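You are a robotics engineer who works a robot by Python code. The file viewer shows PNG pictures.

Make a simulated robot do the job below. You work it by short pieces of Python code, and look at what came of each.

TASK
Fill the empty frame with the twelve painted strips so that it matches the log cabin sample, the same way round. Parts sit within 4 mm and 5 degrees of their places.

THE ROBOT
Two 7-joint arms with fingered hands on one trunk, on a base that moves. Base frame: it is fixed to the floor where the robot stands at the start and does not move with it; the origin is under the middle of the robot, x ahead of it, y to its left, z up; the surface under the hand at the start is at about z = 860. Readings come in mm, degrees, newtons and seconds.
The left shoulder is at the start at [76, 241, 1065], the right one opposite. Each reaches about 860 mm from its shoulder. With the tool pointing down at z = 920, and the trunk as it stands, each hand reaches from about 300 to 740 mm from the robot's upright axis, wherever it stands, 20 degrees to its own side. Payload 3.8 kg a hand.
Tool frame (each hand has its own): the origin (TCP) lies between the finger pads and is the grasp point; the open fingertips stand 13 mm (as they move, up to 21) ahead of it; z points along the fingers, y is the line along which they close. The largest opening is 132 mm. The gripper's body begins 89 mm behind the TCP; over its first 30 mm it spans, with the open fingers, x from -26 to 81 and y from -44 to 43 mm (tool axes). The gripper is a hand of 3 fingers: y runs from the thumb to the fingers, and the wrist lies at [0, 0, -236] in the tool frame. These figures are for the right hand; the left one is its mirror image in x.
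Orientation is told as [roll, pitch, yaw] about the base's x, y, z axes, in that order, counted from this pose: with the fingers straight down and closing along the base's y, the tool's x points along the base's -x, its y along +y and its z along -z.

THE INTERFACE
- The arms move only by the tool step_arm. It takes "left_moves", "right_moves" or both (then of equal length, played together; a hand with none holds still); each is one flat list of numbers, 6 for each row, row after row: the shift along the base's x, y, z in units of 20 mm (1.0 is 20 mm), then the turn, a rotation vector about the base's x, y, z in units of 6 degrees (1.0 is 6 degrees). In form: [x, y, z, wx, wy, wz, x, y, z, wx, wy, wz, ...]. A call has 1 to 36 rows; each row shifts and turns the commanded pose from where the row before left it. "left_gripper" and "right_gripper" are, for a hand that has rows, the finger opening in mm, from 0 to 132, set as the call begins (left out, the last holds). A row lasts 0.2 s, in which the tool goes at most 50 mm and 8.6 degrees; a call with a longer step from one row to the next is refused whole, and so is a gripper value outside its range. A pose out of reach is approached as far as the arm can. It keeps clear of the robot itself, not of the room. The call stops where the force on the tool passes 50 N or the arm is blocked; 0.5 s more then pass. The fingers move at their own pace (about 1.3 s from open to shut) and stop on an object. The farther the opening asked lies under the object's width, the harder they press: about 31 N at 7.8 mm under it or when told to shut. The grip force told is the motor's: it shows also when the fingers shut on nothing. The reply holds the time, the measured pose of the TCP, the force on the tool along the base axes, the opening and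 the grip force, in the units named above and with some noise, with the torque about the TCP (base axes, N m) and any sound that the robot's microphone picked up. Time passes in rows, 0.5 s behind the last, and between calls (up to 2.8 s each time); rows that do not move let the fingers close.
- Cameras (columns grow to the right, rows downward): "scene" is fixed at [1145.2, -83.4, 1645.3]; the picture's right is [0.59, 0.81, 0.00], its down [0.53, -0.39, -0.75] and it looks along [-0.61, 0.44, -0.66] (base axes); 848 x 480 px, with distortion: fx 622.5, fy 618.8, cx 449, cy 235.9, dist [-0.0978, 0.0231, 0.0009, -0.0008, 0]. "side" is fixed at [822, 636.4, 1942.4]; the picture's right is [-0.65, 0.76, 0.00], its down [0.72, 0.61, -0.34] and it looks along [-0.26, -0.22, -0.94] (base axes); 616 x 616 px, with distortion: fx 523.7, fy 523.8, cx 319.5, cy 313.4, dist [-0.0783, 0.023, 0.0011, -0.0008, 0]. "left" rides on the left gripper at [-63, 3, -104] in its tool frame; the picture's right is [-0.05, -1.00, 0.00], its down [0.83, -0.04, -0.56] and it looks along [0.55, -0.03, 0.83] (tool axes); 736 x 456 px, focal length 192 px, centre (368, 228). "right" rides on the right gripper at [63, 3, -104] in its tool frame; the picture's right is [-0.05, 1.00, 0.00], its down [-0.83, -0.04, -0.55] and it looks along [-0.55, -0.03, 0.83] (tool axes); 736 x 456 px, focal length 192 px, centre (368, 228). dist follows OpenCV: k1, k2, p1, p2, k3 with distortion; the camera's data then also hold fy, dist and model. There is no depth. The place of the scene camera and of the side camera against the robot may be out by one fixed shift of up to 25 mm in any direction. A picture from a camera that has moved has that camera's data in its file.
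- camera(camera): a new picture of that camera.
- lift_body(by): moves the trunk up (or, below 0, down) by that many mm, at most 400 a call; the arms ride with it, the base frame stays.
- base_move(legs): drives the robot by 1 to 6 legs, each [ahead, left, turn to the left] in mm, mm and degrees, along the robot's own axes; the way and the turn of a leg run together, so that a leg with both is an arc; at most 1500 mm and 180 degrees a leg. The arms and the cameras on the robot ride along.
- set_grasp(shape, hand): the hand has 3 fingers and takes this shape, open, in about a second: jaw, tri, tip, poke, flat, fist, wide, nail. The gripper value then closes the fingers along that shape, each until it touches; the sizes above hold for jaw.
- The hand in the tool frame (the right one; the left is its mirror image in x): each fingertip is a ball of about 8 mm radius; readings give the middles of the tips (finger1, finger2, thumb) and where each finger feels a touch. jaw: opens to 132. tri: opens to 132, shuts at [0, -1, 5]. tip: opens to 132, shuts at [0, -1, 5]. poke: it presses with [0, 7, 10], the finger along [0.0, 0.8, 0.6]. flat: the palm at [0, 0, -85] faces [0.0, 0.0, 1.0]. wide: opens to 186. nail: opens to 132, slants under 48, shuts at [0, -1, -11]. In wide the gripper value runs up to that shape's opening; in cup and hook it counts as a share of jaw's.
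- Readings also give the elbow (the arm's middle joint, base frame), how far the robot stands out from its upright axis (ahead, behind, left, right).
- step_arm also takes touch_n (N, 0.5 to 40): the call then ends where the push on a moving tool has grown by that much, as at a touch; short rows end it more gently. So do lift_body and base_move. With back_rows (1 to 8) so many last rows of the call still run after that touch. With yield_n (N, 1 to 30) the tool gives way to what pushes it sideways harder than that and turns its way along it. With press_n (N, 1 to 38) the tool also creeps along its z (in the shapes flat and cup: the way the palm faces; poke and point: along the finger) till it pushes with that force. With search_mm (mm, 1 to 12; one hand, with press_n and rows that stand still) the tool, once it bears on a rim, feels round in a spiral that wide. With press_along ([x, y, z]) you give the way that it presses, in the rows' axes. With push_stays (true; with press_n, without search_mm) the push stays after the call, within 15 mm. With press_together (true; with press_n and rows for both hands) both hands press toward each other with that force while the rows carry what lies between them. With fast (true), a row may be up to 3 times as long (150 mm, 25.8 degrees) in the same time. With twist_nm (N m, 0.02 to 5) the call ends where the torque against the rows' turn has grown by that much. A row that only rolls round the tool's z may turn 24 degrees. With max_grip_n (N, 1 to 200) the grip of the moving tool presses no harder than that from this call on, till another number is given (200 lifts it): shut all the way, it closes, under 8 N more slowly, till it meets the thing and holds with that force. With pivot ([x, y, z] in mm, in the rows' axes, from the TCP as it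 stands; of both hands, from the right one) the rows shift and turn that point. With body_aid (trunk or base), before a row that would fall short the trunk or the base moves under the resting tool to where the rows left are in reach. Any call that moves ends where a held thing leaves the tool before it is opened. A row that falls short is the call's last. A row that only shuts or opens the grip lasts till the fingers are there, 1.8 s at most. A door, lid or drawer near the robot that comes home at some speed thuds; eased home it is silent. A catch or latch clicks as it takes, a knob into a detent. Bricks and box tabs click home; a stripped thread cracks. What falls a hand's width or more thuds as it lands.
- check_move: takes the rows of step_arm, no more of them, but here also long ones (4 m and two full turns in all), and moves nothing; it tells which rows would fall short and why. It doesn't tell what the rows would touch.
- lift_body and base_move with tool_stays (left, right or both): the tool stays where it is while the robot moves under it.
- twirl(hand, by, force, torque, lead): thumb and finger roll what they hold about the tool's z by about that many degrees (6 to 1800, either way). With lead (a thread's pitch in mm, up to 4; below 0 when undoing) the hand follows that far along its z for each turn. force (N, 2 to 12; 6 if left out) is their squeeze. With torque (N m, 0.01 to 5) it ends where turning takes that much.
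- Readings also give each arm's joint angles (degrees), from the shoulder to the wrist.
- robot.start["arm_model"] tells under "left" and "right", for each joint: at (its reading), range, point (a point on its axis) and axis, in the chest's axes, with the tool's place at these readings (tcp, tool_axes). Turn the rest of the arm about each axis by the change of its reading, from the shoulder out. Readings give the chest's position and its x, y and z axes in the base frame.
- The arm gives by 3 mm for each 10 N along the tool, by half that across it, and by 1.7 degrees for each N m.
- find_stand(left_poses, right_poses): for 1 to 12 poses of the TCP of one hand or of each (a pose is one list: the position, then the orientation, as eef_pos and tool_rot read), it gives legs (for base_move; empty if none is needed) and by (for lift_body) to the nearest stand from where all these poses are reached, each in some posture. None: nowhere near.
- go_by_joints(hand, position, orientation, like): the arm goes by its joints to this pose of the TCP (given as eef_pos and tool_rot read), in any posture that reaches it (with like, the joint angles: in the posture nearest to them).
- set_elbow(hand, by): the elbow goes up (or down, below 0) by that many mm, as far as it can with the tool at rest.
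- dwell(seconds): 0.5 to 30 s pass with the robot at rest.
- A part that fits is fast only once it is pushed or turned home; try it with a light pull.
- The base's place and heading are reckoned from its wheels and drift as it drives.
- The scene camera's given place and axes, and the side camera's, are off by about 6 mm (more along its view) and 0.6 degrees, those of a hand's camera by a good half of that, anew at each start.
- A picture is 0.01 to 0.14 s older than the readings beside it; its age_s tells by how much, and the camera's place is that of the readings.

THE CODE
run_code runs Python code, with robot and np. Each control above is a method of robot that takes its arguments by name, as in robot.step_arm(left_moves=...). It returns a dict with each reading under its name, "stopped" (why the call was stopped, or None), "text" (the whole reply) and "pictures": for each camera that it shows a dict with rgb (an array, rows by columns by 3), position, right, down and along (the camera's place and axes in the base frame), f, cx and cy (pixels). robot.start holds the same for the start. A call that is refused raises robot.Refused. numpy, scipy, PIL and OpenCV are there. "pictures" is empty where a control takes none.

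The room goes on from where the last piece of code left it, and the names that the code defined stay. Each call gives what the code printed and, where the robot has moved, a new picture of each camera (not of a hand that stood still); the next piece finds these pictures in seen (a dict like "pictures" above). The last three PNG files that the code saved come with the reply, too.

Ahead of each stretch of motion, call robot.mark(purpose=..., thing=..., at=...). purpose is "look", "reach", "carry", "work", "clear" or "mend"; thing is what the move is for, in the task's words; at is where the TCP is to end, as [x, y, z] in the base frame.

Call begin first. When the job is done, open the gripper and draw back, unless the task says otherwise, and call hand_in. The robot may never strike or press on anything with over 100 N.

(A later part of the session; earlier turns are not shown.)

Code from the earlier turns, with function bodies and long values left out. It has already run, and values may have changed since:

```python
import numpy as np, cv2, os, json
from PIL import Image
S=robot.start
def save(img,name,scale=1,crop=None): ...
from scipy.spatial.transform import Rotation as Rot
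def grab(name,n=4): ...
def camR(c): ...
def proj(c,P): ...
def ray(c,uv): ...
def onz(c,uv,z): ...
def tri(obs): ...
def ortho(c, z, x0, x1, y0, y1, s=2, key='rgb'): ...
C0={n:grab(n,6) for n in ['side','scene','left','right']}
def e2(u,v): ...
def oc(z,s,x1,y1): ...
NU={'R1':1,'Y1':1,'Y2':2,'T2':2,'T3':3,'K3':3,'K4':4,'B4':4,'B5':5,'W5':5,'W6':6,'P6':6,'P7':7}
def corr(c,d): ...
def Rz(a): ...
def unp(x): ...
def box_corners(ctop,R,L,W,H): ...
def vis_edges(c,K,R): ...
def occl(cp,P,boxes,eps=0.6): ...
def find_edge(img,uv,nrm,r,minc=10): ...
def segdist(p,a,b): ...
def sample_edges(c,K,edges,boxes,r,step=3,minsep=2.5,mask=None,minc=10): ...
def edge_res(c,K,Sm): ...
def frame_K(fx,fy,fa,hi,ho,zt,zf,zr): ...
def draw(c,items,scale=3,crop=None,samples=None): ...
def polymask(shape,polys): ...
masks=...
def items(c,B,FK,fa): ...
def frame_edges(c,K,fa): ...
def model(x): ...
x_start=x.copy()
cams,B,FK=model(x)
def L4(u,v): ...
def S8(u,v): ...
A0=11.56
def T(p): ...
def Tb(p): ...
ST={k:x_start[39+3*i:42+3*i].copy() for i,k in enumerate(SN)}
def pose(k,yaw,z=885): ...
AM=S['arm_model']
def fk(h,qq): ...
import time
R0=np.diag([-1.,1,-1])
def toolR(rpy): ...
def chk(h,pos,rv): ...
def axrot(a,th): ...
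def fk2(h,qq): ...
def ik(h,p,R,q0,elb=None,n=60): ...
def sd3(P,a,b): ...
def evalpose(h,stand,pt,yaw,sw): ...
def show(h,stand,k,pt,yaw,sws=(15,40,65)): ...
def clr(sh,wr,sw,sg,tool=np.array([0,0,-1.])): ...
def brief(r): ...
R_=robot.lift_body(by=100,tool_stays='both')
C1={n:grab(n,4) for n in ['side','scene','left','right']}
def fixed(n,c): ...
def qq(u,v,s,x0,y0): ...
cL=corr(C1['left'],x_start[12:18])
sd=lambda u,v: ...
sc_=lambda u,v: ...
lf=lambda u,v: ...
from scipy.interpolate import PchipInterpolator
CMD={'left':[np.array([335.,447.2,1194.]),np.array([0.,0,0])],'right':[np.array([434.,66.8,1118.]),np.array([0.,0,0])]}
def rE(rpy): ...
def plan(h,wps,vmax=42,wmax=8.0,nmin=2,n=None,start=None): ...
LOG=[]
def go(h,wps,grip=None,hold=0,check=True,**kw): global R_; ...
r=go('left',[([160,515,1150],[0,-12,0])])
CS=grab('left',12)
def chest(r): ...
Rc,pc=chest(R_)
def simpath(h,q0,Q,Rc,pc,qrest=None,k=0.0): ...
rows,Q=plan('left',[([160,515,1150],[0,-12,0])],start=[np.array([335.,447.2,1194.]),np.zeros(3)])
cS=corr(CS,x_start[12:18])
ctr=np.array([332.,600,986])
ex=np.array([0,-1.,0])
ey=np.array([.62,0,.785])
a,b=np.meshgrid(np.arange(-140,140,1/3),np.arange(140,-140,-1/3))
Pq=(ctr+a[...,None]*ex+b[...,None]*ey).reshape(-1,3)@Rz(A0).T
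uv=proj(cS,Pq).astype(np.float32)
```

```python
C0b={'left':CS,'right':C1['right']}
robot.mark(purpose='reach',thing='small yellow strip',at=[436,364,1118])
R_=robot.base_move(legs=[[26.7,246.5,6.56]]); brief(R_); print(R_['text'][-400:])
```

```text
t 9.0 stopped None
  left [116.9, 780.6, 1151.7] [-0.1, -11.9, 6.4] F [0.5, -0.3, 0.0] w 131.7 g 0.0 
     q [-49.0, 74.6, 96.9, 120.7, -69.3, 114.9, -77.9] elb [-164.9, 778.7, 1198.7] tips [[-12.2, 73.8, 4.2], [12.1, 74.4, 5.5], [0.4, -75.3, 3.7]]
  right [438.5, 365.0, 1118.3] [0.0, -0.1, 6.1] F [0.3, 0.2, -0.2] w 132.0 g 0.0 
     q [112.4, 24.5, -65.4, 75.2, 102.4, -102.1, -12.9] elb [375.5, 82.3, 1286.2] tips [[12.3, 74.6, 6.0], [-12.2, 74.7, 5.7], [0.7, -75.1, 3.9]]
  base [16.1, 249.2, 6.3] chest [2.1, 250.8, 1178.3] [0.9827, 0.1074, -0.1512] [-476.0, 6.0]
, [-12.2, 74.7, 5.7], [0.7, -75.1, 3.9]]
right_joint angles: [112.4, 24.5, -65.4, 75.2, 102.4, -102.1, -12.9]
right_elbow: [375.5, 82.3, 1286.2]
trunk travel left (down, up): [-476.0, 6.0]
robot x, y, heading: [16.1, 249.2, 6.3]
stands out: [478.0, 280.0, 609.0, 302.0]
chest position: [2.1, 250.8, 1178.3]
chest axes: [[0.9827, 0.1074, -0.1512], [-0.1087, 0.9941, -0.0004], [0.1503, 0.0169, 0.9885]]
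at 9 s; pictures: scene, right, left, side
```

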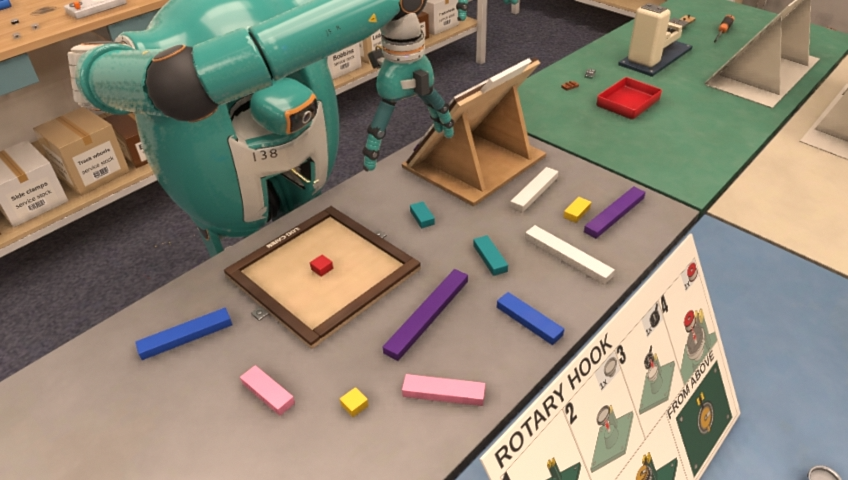

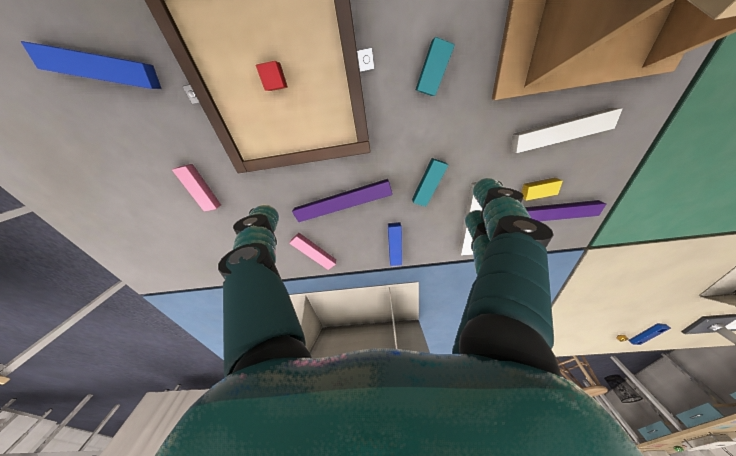

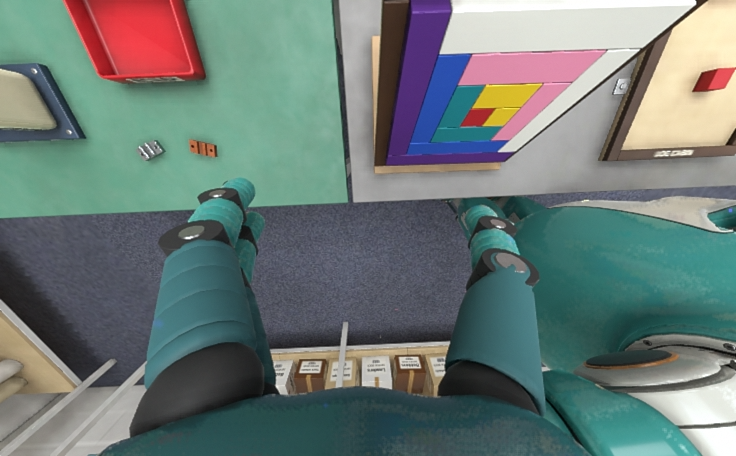

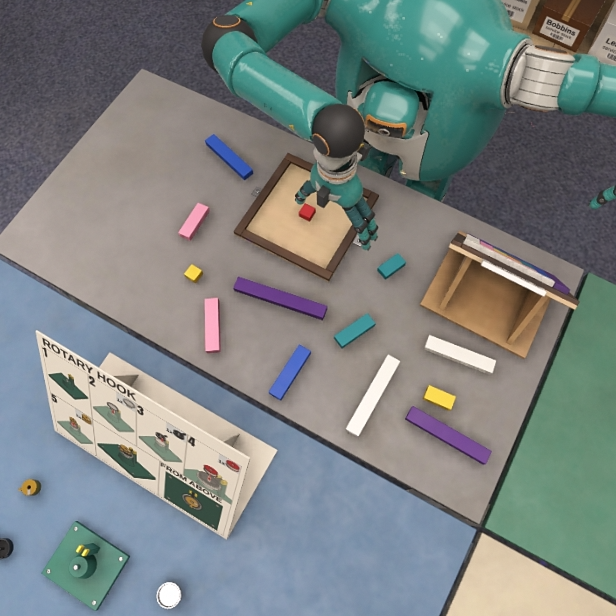

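```python
from scipy.sparse import lil_matrix
def fmask(c,h,tips,rad=(11,15,19)):
    """mask of own fingers + palm in a hand picture"""
    sx=1 if h=='right' else -1
    cp=np.array([63*sx,3,-104.]); 
    cc=dict(position=cp,right=np.array([-.053,sx*.9986,0]),down=np.array([-.8308*sx,-.0435,-.555]),along=np.array([-.554*sx,-.0294,.832]),f=192.3,cx=368,cy=228)
    m=np.zeros((456,736),np.uint8); m[345:]=1
    for i,t in enumerate(tips):
        t=np.array(t,float); sg=-1 if i==2 else 1
        kn=np.array([t[0],sg*32,-85]); L=np.linalg.norm(t-kn)
        mid=(t+kn)/2+np.array([0,sg*np.sqrt(max(106**2-L*L,100))*.42,0])
        for s in np.linspace(0,1,40):
            p=(1-s)**2*t+2*s*(1-s)*(2*mid-(t+kn)/2)+s*s*kn
            q=(p-cp)@camR(cc).T
            if q[2]<12: continue
            r=np.interp(s,[0,.3,1],rad)
            # sphere outline
            d=(p-cp)/np.linalg.norm(p-cp); a=np.cross(d,[0,1,0.1]); a/=np.linalg.norm(a); b=np.cross(d,a)
            th=np.linspace(0,2*np.pi,16)[:,None]; ring=p+r*(np.cos(th)*a+np.sin(th)*b)
            if ((ring-cp)@cc['along']).min()<3: continue
            cv2.fillPoly(m,[np.clip(proj(cc,ring),-3000,3000).astype(np.int32)],1)
    return m>0
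G=dict(zip(['zt','H','W','U'],x_start[27:31])); G.update(dict(zip(['fx','fy','fa','hi','ho','df','dr'],x_start[32:39])))
OBJ={k:np.array(v,float) for k,v in ST.items()}       # world x,y,yaw
INF={'R1'}                                             # in the frame
MOUNT={'left':np.r_[x_start[12:18],x_start[-2]],'right':np.r_[x_start[18:24],x_start[-1]]}
FIX={'side':np.zeros(6),'scene':np.zeros(6)}; FIX0={n:dict(cams[n]) for n in FIX}
STAND=[np.zeros(3),np.zeros(3)]; STC=[np.zeros(3),np.array([16.,249,0])]
def s2w(si,p,st=None):
    st=STAND[si] if st is None else st
    return (np.array(p,float)-STC[si])@Rz(st[2]).T+STC[si]+[st[0],st[1],0]
def w2s(si,p):
    st=STAND[si]; return (np.array(p,float)-STC[si]-[st[0],st[1],0])@Rz(st[2])+STC[si]
def handcam(v,mount,st,noise):
    c=corr(corr(v['c'],noise),mount[:6]); c['f']=v['c']['f']*mount[6]; R=Rz(st[2])
    c['position']=s2w(v['si'],c['position'],st)
    for k in('right','down','along'): c[k]=R@c[k]
    return c
def getbox(k,p,g,inf): return (np.array([p[0],p[1],g['zt']+g['H']+(g['df'] if inf else 0)]),Rz(p[2]),g['W']+(NU[k]-1)*g['U'],g['W'],g['H'])
def getFK(g): return frame_K(g['fx'],g['fy'],g['fa'],g['hi'],g['ho'],g['zt'],g['zt']+g['df'],g['zt']+g['dr'])
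def hview(h,c,si,r): return dict(h=h,c=c,si=si,mask=fmask(c,h,r[h+'_fingertips']),noise=np.zeros(6),read={k:v for k,v in r.items() if k!='pictures'})
def fview(n,c,mask=None): return dict(h=n,c=fixed(n,c),mask=mask)
VIEWS=[fview('side',C0['side'],masks['side']),fview('scene',C0['scene']),hview('left',C0['left'],0,S),hview('right',C0['right'],0,S),hview('left',CS,0,S),hview('right',C1['right'],0,S),hview('left',C1['left'],0,S)]
c2r=grab('right',6); c2l=grab('left',6)
VIEWS+=[hview('right',c2r,1,R_),hview('left',c2l,1,R_)]
for v in VIEWS: v['only']=None
VIEWS[4]['only']=['T2','R1','B5','F']; VIEWS[8]['only']=['R1']
GK=['zt','H','W','U','fx','fy','fa','hi','ho','df','dr']
def bundle(views,radii=(5,3,2,1.5),scales=(2,1,.6,.5),verbose=True):
    hv=[v for v in views if v['h'] in MOUNT]; ON=list(OBJ)
    x=np.r_[[G[k] for k in GK],FIX['side'],FIX['scene'],MOUNT['left'],MOUNT['right'],np.concatenate(STAND[1:]),np.concatenate([OBJ[k] for k in ON]),np.concatenate([v['noise'] for v in hv])]
    iF={'side':11,'scene':17}; iM={'left':23,'right':30}; iS=37; iO=iS+3*(len(STAND)-1); iV=iO+3*len(ON)
    def un(x):
        g=dict(zip(GK,x[:11])); B={k:getbox(k,x[iO+3*i:iO+3*i+3],g,k in INF) for i,k in enumerate(ON)}; cs=[]; j=0
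        for v in views:
            if v['h'] in FIX: cs.append(corr(v['c'],x[iF[v['h']]:][:6]))
            else:
                st=np.zeros(3) if v['si']==0 else x[iS+3*(v['si']-1):][:3]
                cs.append(handcam(v,x[iM[v['h']]:][:7],st,x[iV+6*j:][:6])); j+=1
        return g,B,cs
    for r,sc in zip(radii,scales):
        g,B,cs=un(x); FK=getFK(g); Sm=[]; j=0
        for vi,(v,c) in enumerate(zip(views,cs)):
            if v['h'] in FIX: ci=list(range(iF[v['h']],iF[v['h']]+6)); rr=min(r,2)
            else:
                ci=list(range(iM[v['h']],iM[v['h']]+7))+list(range(iV+6*j,iV+6*j+6))+(list(range(iS+3*v['si']-3,iS+3*v['si'])) if v['si'] else []); j+=1; rr=r
            for i,k in enumerate(ON+['F']):
                if v.get('only') and k not in v['only']: continue
                if k=='F': s=sample_edges(c,FK,frame_edges(c,FK,g['fa']),list(B.values()),rr,step=5,mask=v['mask'],minc=6); oi=[]
                else:
                    K=box_corners(*B[k]); s=sample_edges(c,K,vis_edges(c,K,B[k][1]),[B[q] for q in B if q!=k],rr,step=4,mask=v['mask']); oi=list(range(iO+3*i,iO+3*i+3))
                if s: Sm.append((vi,k,np.array(s),ci+oi+list(range(11))))
        def f(x):
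            g,B,cs=un(x); Ks={k:box_corners(*B[k]) for k in B}; Ks['F']=getFK(g)
            r=np.concatenate([edge_res(cs[vi],Ks[k],s) for vi,k,s,_ in Sm])/sc
            r=np.sign(r)*np.sqrt(np.log1p(r*r))*.5
            pr=[x[11:23]/np.tile([20,20,20,1,1,1],2)]+[(x[iM[h]:][:7]-[0,0,0,0,0,0,1])/[2,2,2,.25,.25,.25,.01] for h in iM]+[x[iS:iO]/np.tile([15,15,1.5],len(STAND)-1),x[iV:]/np.tile([.8,.8,.8,.12,.12,.12],len(hv))]
            return np.r_[r,np.concatenate(pr)]
        n=sum(len(s[2]) for s in Sm); pidx=list(range(11,iO))+list(range(iV,len(x)))
        Sp=lil_matrix((n+len(pidx),len(x)),dtype=int); o=0
        for _,_,s,ci in Sm:
            for cc in ci: Sp[o:o+len(s),cc]=1
            o+=len(s)
        for i,pi in enumerate(pidx): Sp[n+i,pi]=1
        from scipy.optimize._numdiff import approx_derivative, group_columns
        grp=group_columns(Sp)
        for it in range(5):
            f0=f(x); J=approx_derivative(f,x,method='2-point',abs_step=1e-4,f0=f0,sparsity=(Sp,grp)).toarray()
            x=x-np.linalg.solve(J.T@J+1e-4*np.eye(len(x)),J.T@f0)
        if verbose: print(r,n,np.round(np.sqrt(np.mean(f(x)[:n]**2)),3),x[:11].round(2))
    G.update(dict(zip(GK,x[:11])))
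    for n_ in FIX: FIX[n_]=x[iF[n_]:][:6].copy()
    for h in MOUNT: MOUNT[h]=x[iM[h]:][:7].copy()
    for i in range(1,len(STAND)): STAND[i]=x[iS+3*i-3:][:3].copy()
    for i,k in enumerate(ON): OBJ[k]=x[iO+3*i:][:3].copy()
    for j,v in enumerate(hv): v['noise']=x[iV+6*j:][:6].copy()
    if verbose:
        print('mount',{h:MOUNT[h].round(3) for h in MOUNT},'\nstand',[s.round(2) for s in STAND],'\nfix',FIX)
        for v in hv: print(v['h'],v['noise'].round(2))
def vcam(v): return corr(v['c'],FIX[v['h']]) if v['h'] in FIX else handcam(v,MOUNT[v['h']],STAND[v['si']],v['noise'])
def overlay(v,name,scale=2,crop=None,extra=[],showmask=True,c=None):
    c=c or vcam(v); B={k:getbox(k,OBJ[k],G,k in INF) for k in OBJ}; c=dict(c)
    if v['mask'] is not None and showmask:
        im=c['rgb'].copy(); e=cv2.morphologyEx(v['mask'].astype(np.uint8),cv2.MORPH_GRADIENT,np.ones((2,2),np.uint8))>0; im[e]=[255,0,0]; c['rgb']=im
    Image.fromarray(draw(c,items(c,B,getFK(G),G['fa'])+extra,scale,crop)).save(name)
overlay(VIEWS[7],'a.png')
```

```text
at 9 s; pictures: a.png
```

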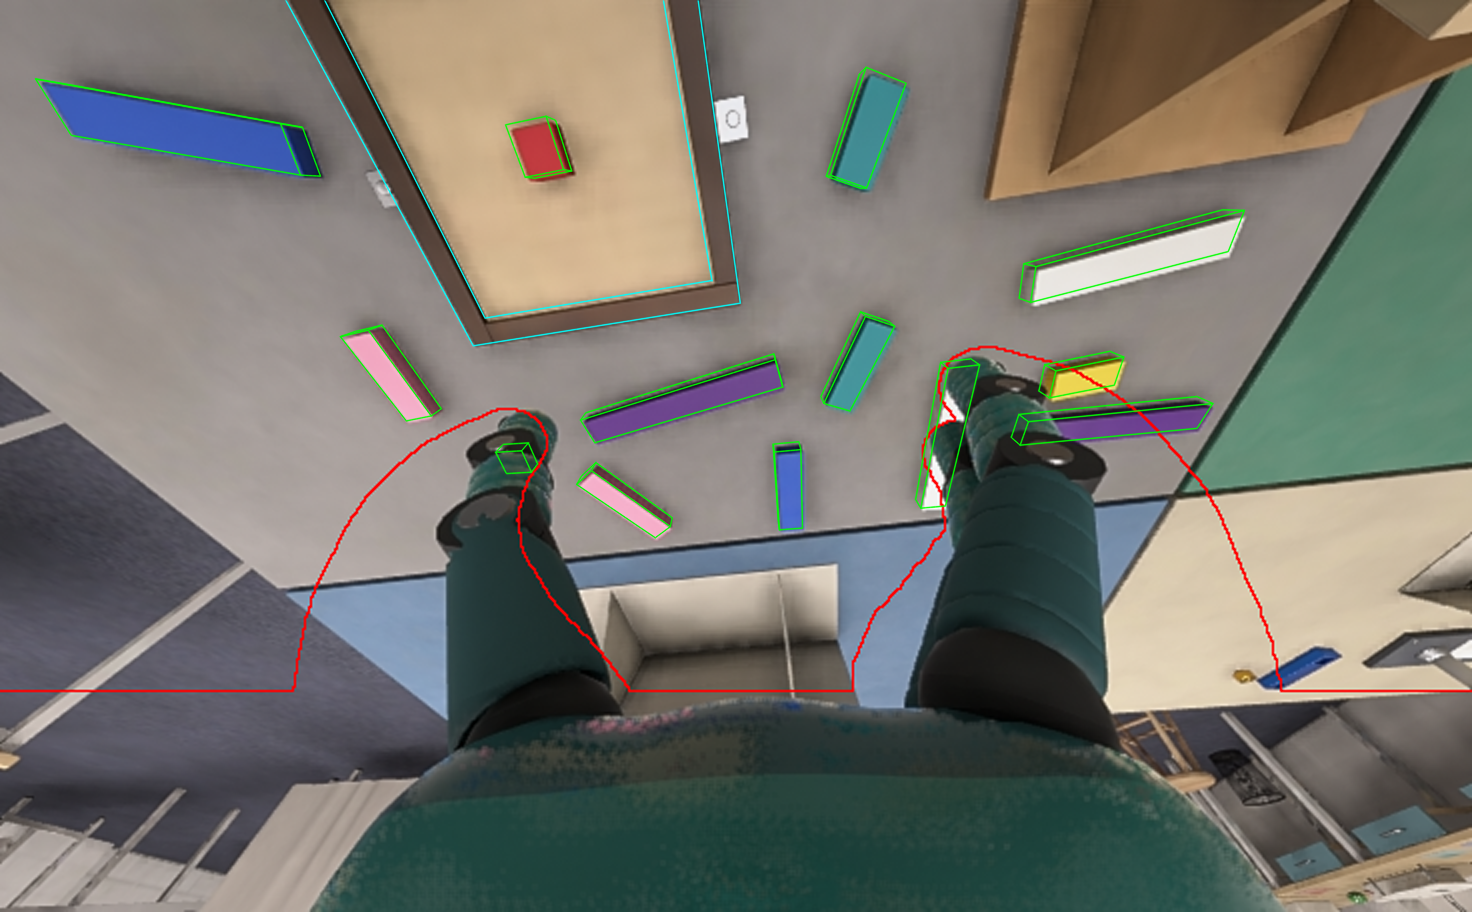

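```python
def toolcam(h):
    sx=1 if h=='right' else -1
    return dict(position=np.array([63*sx,3,-104.]),right=np.array([-.053,sx*.9986,0]),down=np.array([-.8308*sx,-.0435,-.555]),along=np.array([-.554*sx,-.0294,.832]),f=192.3,cx=368,cy=228)
def fmask(c,h,tips,rad=(12,15,17),FL=103):
    cc=toolcam(h); cp=cc['position']
    m=np.zeros((456,736),np.uint8); m[345:]=1
    for i,t in enumerate(tips):
        t=np.array(t,float); sg=-1 if i==2 else 1
        kn=np.array([t[0],sg*30,-85]); L=np.linalg.norm(t-kn)
        mid=(t+kn)/2+np.array([0,sg*np.sqrt(max(FL**2-L*L,50))*.3,0])
        for s in np.linspace(0,1,40):
            p=(1-s)**2*t+2*s*(1-s)*(2*mid-(t+kn)/2)+s*s*kn
            r=np.interp(s,[0,.3,1],rad)
            d=(p-cp)/np.linalg.norm(p-cp); a=np.cross(d,[0,1,0.1]); a/=np.linalg.norm(a); b=np.cross(d,a)
            th=np.linspace(0,2*np.pi,16)[:,None]; ring=p+r*(np.cos(th)*a+np.sin(th)*b)
            if ((ring-cp)@cc['along']).min()<3: continue
            cv2.fillPoly(m,[np.clip(proj(cc,ring),-3000,3000).astype(np.int32)],1)
    return m>0
for v in VIEWS[2:]: v['mask']=fmask(v['c'],v['h'],v['read'][v['h']+'_fingertips'])
t0=time.time(); bundle(VIEWS,radii=(5,4,3,2,1.5),scales=(2,1.5,1,.6,.5)); print(time.time()-t0)
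for k in OBJ: print(k,OBJ[k].round(1))
def tipdraw(v,name,scale=5,crop=(200,150,580,300)):
    h=v['h']; cc=corr(toolcam(h),MOUNT[h][:6]); cc['f']*=MOUNT[h][6]
    im=cv2.resize(v['c']['rgb'],None,fx=scale,fy=scale,interpolation=cv2.INTER_CUBIC)
    for t in v['read'][h+'_fingertips']:
        p=np.array(t); d=p-cc['position']; D=np.linalg.norm(d); d/=D; a=np.cross(d,[0,1,.1]); a/=np.linalg.norm(a); b=np.cross(d,a); th=np.linspace(0,2*np.pi,40)[:,None]
        cv2.polylines(im,[np.round(((proj(cc,p+8*(np.cos(th)*a+np.sin(th)*b))+.5)*scale-.5)*16).astype(np.int32)],True,(255,0,0),1,cv2.LINE_AA,4)
    Image.fromarray(im[crop[1]*scale:crop[3]*scale,crop[0]*scale:crop[2]*scale]).save(name)
overlay(VIEWS[7],'a.png'); tipdraw(VIEWS[7],'b.png',4); tipdraw(VIEWS[8],'c.png',4,(150,150,560,300))
```

```text
5 3524 0.134 [857.96  16.25  29.1   29.91 355.37 223.25  11.44 105.01 125.61   8.43  12.96]
4 3513 0.144 [858.25  16.33  28.99  29.94 355.39 223.1   11.46 104.98 125.58   8.55  13.12]
3 3510 0.159 [858.59  16.39  28.99  29.92 355.19 222.85  11.49 104.94 125.5    8.64  13.3 ]
2 3494 0.201 [858.69  16.42  29.01  29.89 355.16 222.56  11.54 104.9  125.28   8.75  13.67]
1.5 3523 0.212 [858.78  16.41  29.01  29.87 355.4  222.39  11.56 104.9  125.02   8.84  14.16]
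mount {'left': array([ 0.847, -1.243,  2.263, -0.613,  0.267,  0.027,  1.008]), 'right': array([ 0.895,  2.127, -2.456, -0.319, -0.018,  0.12 ,  1.   ])} 
stand [array([0., 0., 0.]), array([-1.77, -5.47,  0.07])] 
fix {'side': array([-1.06076663,  0.87008806,  3.27144829,  0.08849225,  0.01089297, -0.02301067]), 'scene': array([ 1.09134497,  1.57054228,  2.45558602,  0.09004989, -0.08187423,  0.04072278])}
left [ 0.22 -0.59  0.57 -0.03 -0.04 -0.03]
right [-0.59  0.37 -0.62 -0.04 -0.02  0.04]
left [-0.31  0.47  0.16 -0.07  0.02 -0.01]
right [ 0.66  0.11  0.09 -0.07  0.01 -0.02]
left [ 0.13 -0.1  -0.23 -0.05  0.03  0.03]
right [ 0.07 -0.14  0.13  0.04  0.01  0.01]
left [ 0.1   0.02 -0.14  0.01  0.04  0.02]
28.102840423583984
P6 [553.4 767.2  99.7]
Y2 [504.2 709.  106.2]
W5 [402.1 688.4 108.2]
W6 [587.  602.1   9.9]
T2 [333.9 453.1 -12.2]
T3 [504.6 485.5 -14.1]
B4 [661.7 440.7   9.2]
P7 [552.5 314.7 111. ]
K4 [693.1 245.3  45.8]
Y1 [634.  128.5   6.5]
K3 [539.8  34.3  14.7]
B5 [357.8 -30.3  84.2]
R1 [355.7 222.5  11.5]
at 9 s; pictures: a.png, b.png, c.png
```

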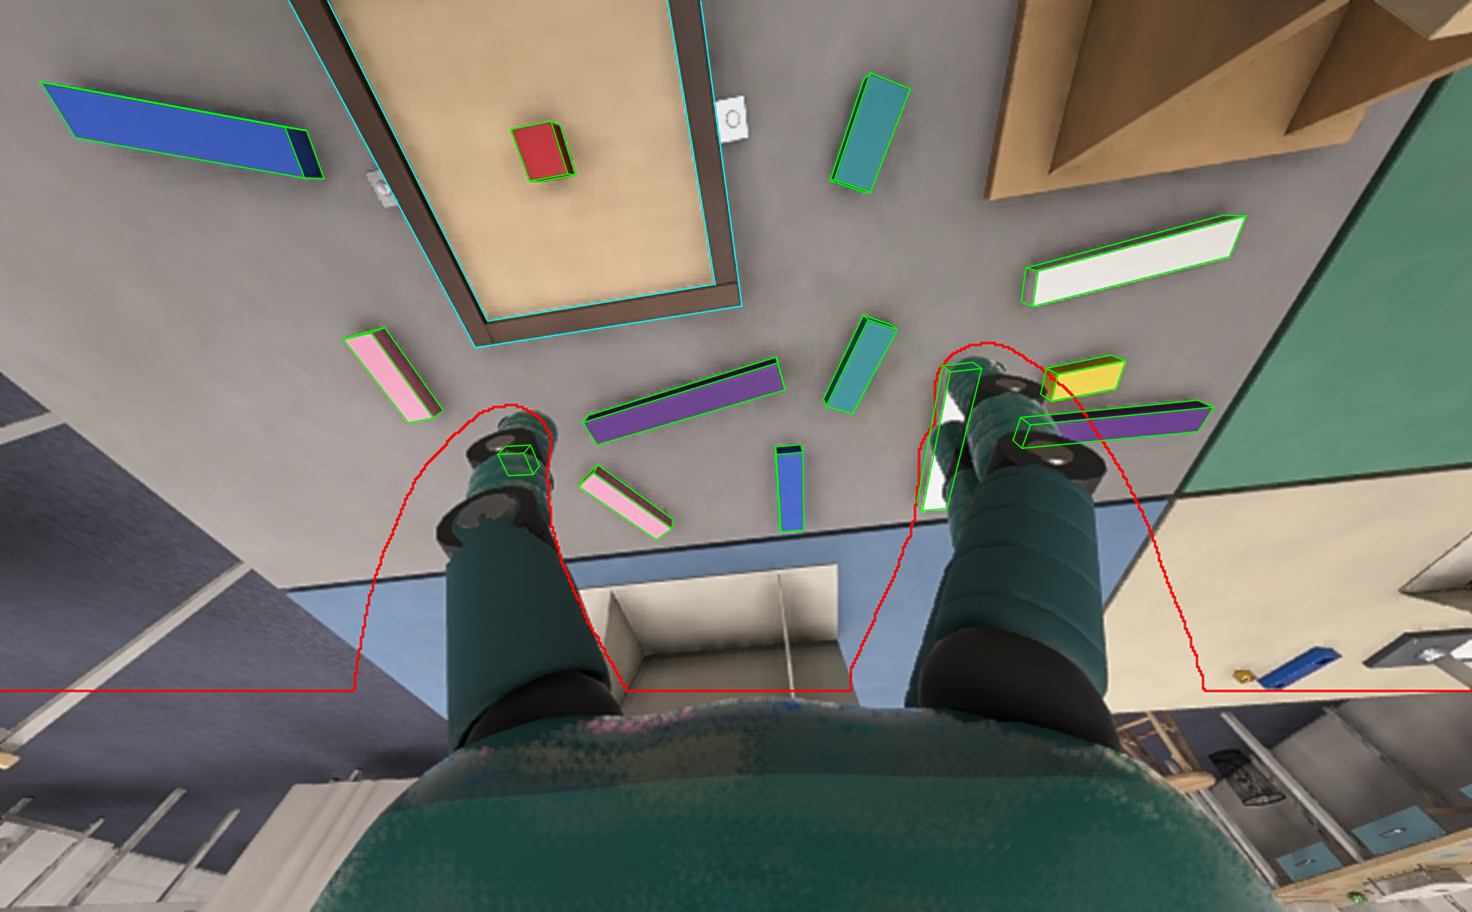

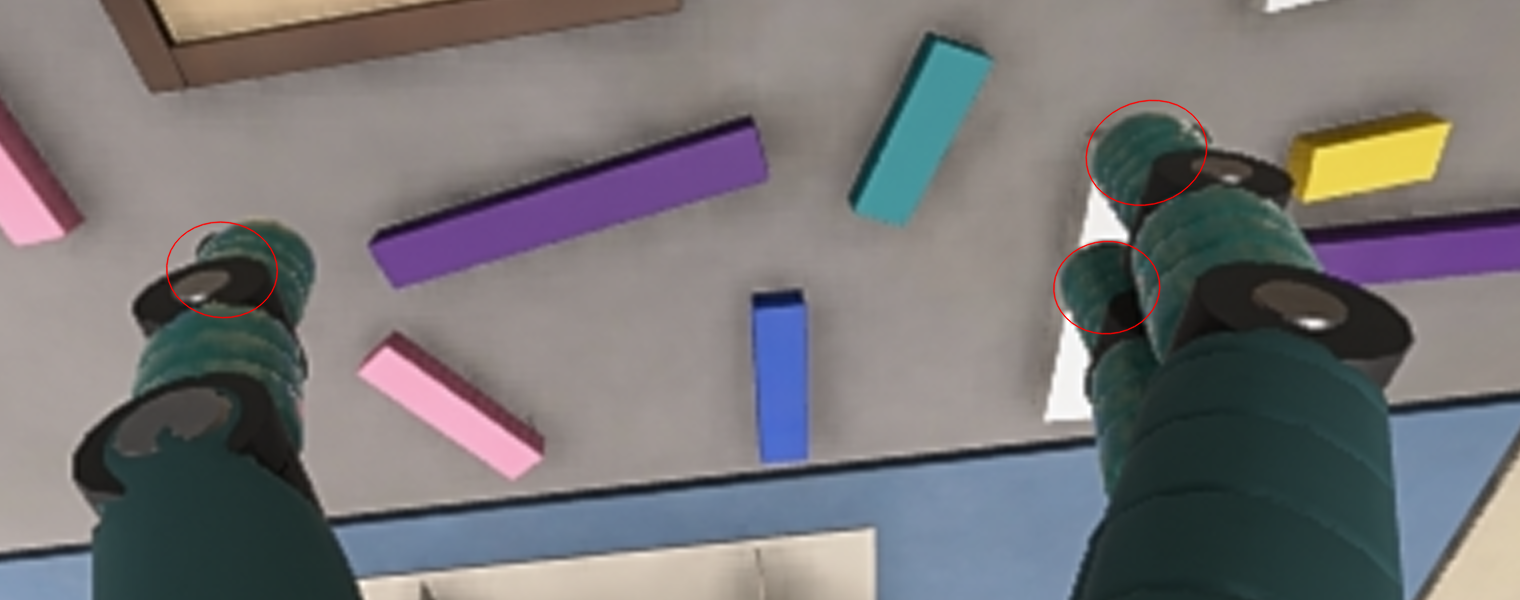

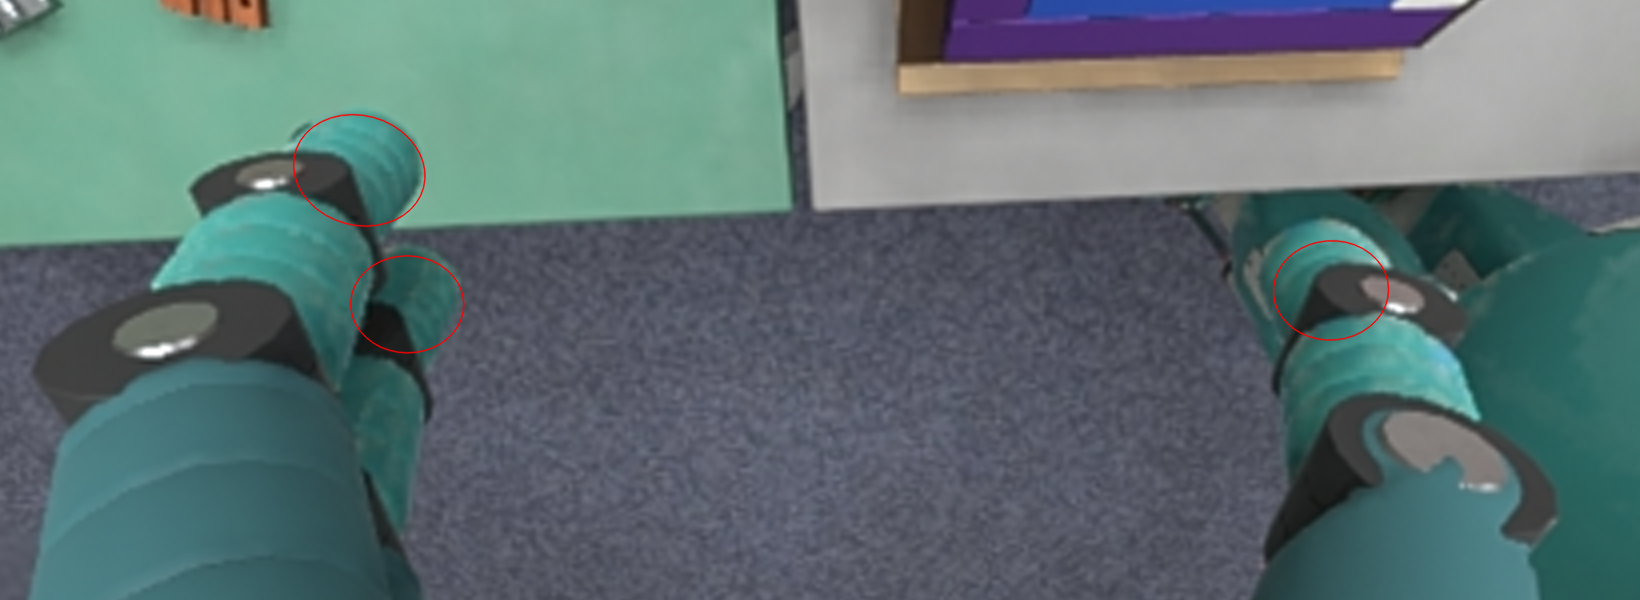

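```python
SI=1
CMD={'left':[np.array([116.9,780.6,1151.]),np.array([0,-12,6.3])],'right':[np.array([438.5,365,1118.]),np.array([0.,0,6.3])]}
print(robot.check_move(right_moves=[10,0,0,0,0,0])['text'])
def S_(p): return w2s(SI,p)
def SY(a): return a-STAND[SI][2]
p=S_([*OBJ['Y1'][:2],938]); yaw=SY(OBJ['Y1'][2]-90)
robot.mark(purpose='reach',thing='small yellow strip',at=[round(p[0]),round(p[1]),880])
r=go('right',[(p+[-25,35,70],[0,0,yaw+12]),(p,[0,0,yaw])],grip=46); brief(r); print(p,yaw)
```

```text
right hand would fall short: row 1 (row 1: the arm is stretched; short by 72.0 mm and 0.0 degrees; no clear posture reaches the last pose from here; it does with the base 200.0 mm ahead and 0.0 to the left; it does with the tool turned by [23.0, -19.0, 0.0] degrees about the base axes; with body_aid the robot looks for a place from which the rows are in reach)
right fingertips at the last pose, as now bent (base frame): [[619.0, 438.0, 1114.0], [643.0, 440.0, 1114.0], [647.0, 291.0, 1115.0]]
t 12.1 stopped None
  left [116.8, 780.3, 1152.1] [0.0, -11.9, 6.4] F [-0.7, 0.9, 0.3] w 131.7 g 0.0 
     q [-48.9, 74.5, 97.4, 120.7, -69.1, 115.1, -77.9] elb [-166.6, 779.4, 1195.4] tips [[-12.2, 73.8, 4.2], [12.1, 74.4, 5.5], [0.4, -75.3, 3.7]]
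  right [635.4, 135.4, 941.1] [-0.1, 0.0, -83.9] F [0.6, 0.0, 0.1] w 44.8 g 0.0 
     q [92.2, 40.3, -75.4, 55.8, 92.4, -87.0, 34.4] elb [391.8, -35.5, 1190.1] tips [[12.7, 31.3, 5.4], [-12.8, 30.7, 4.4], [-0.1, -32.3, 3.7]]
  base [16.0, 249.3, 6.3] chest [4.0, 249.8, 1178.5] [0.9818, 0.1074, -0.1563] [-476.0, 6.0]
[635.6664394  133.15082435 938.        ] -83.62162614379271
at 12 s; pictures: scene, right, side
```

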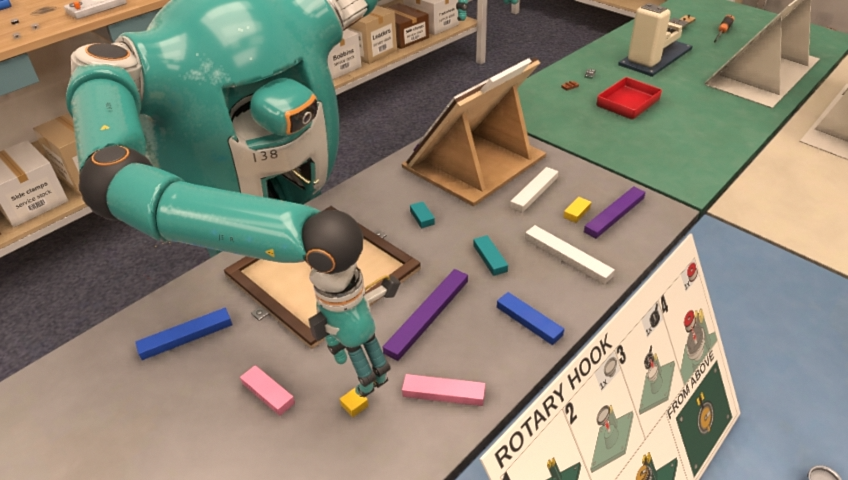

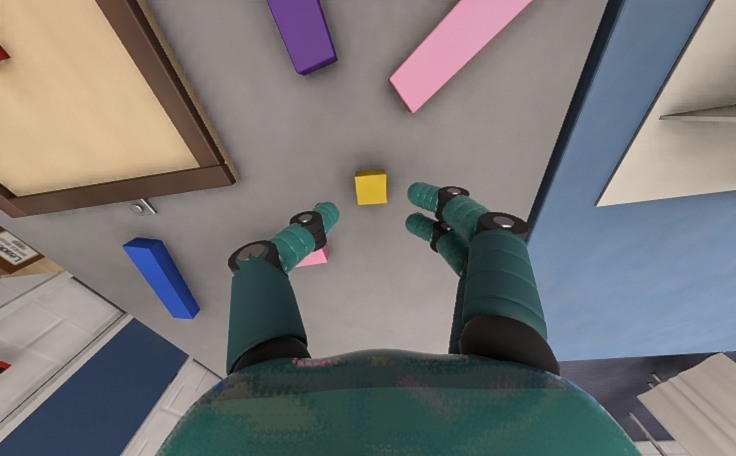

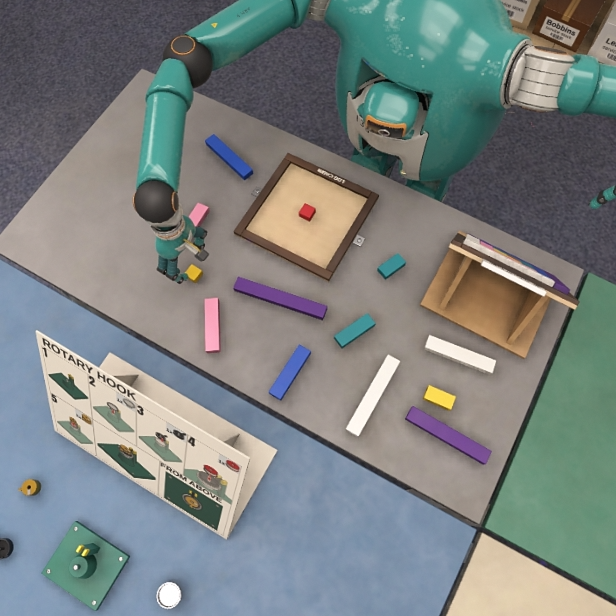

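```python
def snap(h,n=4):
    c=grab(h,n); v=hview(h,c,SI,R_); v['only']=None; return v
def tool_from_given(h,c):
    """tool pose that belongs to the given camera place (nominal mount)"""
    tc=toolcam(h); Rt=camR(c).T@camR(tc); return np.array(c['position'])-Rt@tc['position'],Rt
def rpy_of(Rt): return Rot.from_matrix(Rt@R0).as_euler('xyz',degrees=True)
def fk_read(h,r):
    Rc_,pc_=chest(r); p,Rt,P=fk(h,r[h+'_joint angles']); return Rc_@p+pc_,Rc_@Rt,P@Rc_.T+pc_
v=snap('right'); VIEWS.append(v)
p,Rt=tool_from_given('right',v['c']); print('cam->tool',p.round(1),rpy_of(Rt).round(2))
p,Rt,_=fk_read('right',R_); print('fk',p.round(1),rpy_of(Rt).round(2))
for u in VIEWS[2:]:
    h=u['h']; p,Rt=tool_from_given(h,u['c']); p2,Rt2,_=fk_read(h,u['read']); print(h,p.round(1),rpy_of(Rt).round(2),'|',u['read'][h+'_eef_pos'],u['read'][h+'_tool_rot'],'|',p2.round(1),rpy_of(Rt2).round(2))
overlay(v,'a.png')
bundle(VIEWS,radii=(6,4,3,2,1.5),scales=(2,1.5,1,.6,.5))
overlay(v,'b.png'); tipdraw(v,'c.png',6,(280,150,500,280))
```

```text
cam->tool [636.3 135.4 938.7] [ -0.07  -0.01 -83.8 ]
fk [636.2 134.8 940.8] [ -0.04   0.06 -83.81]
left [ 335.1  447.2 1196.3] [-0.04  0.   -0.06] | [334.4, 447.4, 1194.2] [0.0, -0.1, -0.1] | [ 335.   447.9 1195.6] [-0.05  0.06 -0.04]
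right [ 433.5   69.3 1117.4] [-0.   -0.02 -0.04] | [434.1, 66.7, 1119.0] [-0.1, 0.0, -0.2] | [ 434.7   67.8 1119.1] [ 0.08  0.1  -0.12]
left [ 160.3  515.4 1152.1] [  0.05 -11.83  -0.04] | [334.4, 447.4, 1194.2] [0.0, -0.1, -0.1] | [ 335.   447.9 1195.6] [-0.05  0.06 -0.04]
right [ 433.3   67.8 1116.1] [ 0.01  0.22 -0.08] | [434.1, 66.7, 1119.0] [-0.1, 0.0, -0.2] | [ 434.7   67.8 1119.1] [ 0.08  0.1  -0.12]
left [ 335.3  446.6 1194. ] [ 0.06  0.08 -0.08] | [334.4, 447.4, 1194.2] [0.0, -0.1, -0.1] | [ 335.   447.9 1195.6] [-0.05  0.06 -0.04]
right [ 438.8  368.8 1118.4] [-0.03 -0.09  6.14] | [438.5, 365.0, 1118.3] [0.0, -0.1, 6.1] | [ 438.   366.3 1118. ] [0.01 0.07 6.24]
left [ 117.   782.9 1151.1] [  0.01 -11.87   6.37] | [116.9, 780.6, 1151.7] [-0.1, -11.9, 6.4] | [ 117.1  782.  1151. ] [ -0.1  -11.89   6.39]
right [636.3 135.4 938.7] [ -0.07  -0.01 -83.8 ] | [635.4, 135.4, 941.1] [-0.1, 0.0, -83.9] | [636.2 134.8 940.8] [ -0.04   0.06 -83.81]
6 3716 0.162 [855.89  16.19  29.13  30.14 355.29 222.52  11.4  105.55 125.85   8.91  14.11]
4 3691 0.162 [856.    16.41  29.17  30.15 355.   222.17  11.4  105.57 125.89   9.04  14.21]
3 3707 0.174 [856.23  16.51  29.18  30.14 354.77 221.74  11.42 105.56 125.88   9.06  14.27]
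2 3706 0.213 [856.38  16.53  29.19  30.11 354.77 221.48  11.49 105.52 125.72   9.    14.39]
1.5 3700 0.22 [856.54  16.54  29.19  30.08 354.87 221.27  11.53 105.52 125.56   8.99  14.62]
mount {'left': array([ 0.394, -0.788,  2.519, -0.625,  0.254,  0.077,  1.008]), 'right': array([-0.745,  1.565, -3.256, -0.369, -0.087,  0.13 ,  1.   ])} 
stand [array([0., 0., 0.]), array([-1.84, -3.91,  0.08])] 
fix {'side': array([-2.68584499,  1.97535982, -1.17949451,  0.09595883,  0.06517841, -0.0021143 ]), 'scene': array([ 1.70549015,  3.64461993, -2.6300929 ,  0.11583174, -0.10721497,  0.08032032])}
left [ 0.35 -0.7   0.53 -0.01 -0.03 -0.04]
right [-0.6   0.31 -0.52 -0.04 -0.01  0.04]
left [-0.61  0.72  0.22 -0.1   0.02  0.01]
right [ 0.62  0.07  0.18 -0.07  0.02 -0.02]
left [ 0.25 -0.22 -0.29 -0.03  0.04  0.02]
right [-0.15 -0.22  0.36  0.05  0.05  0.02]
left [ 0.07  0.07 -0.06 -0.    0.02  0.02]
right [ 0.01  0.1  -0.54 -0.03 -0.08 -0.01]
at 12 s; pictures: a.png, b.png, c.png
```

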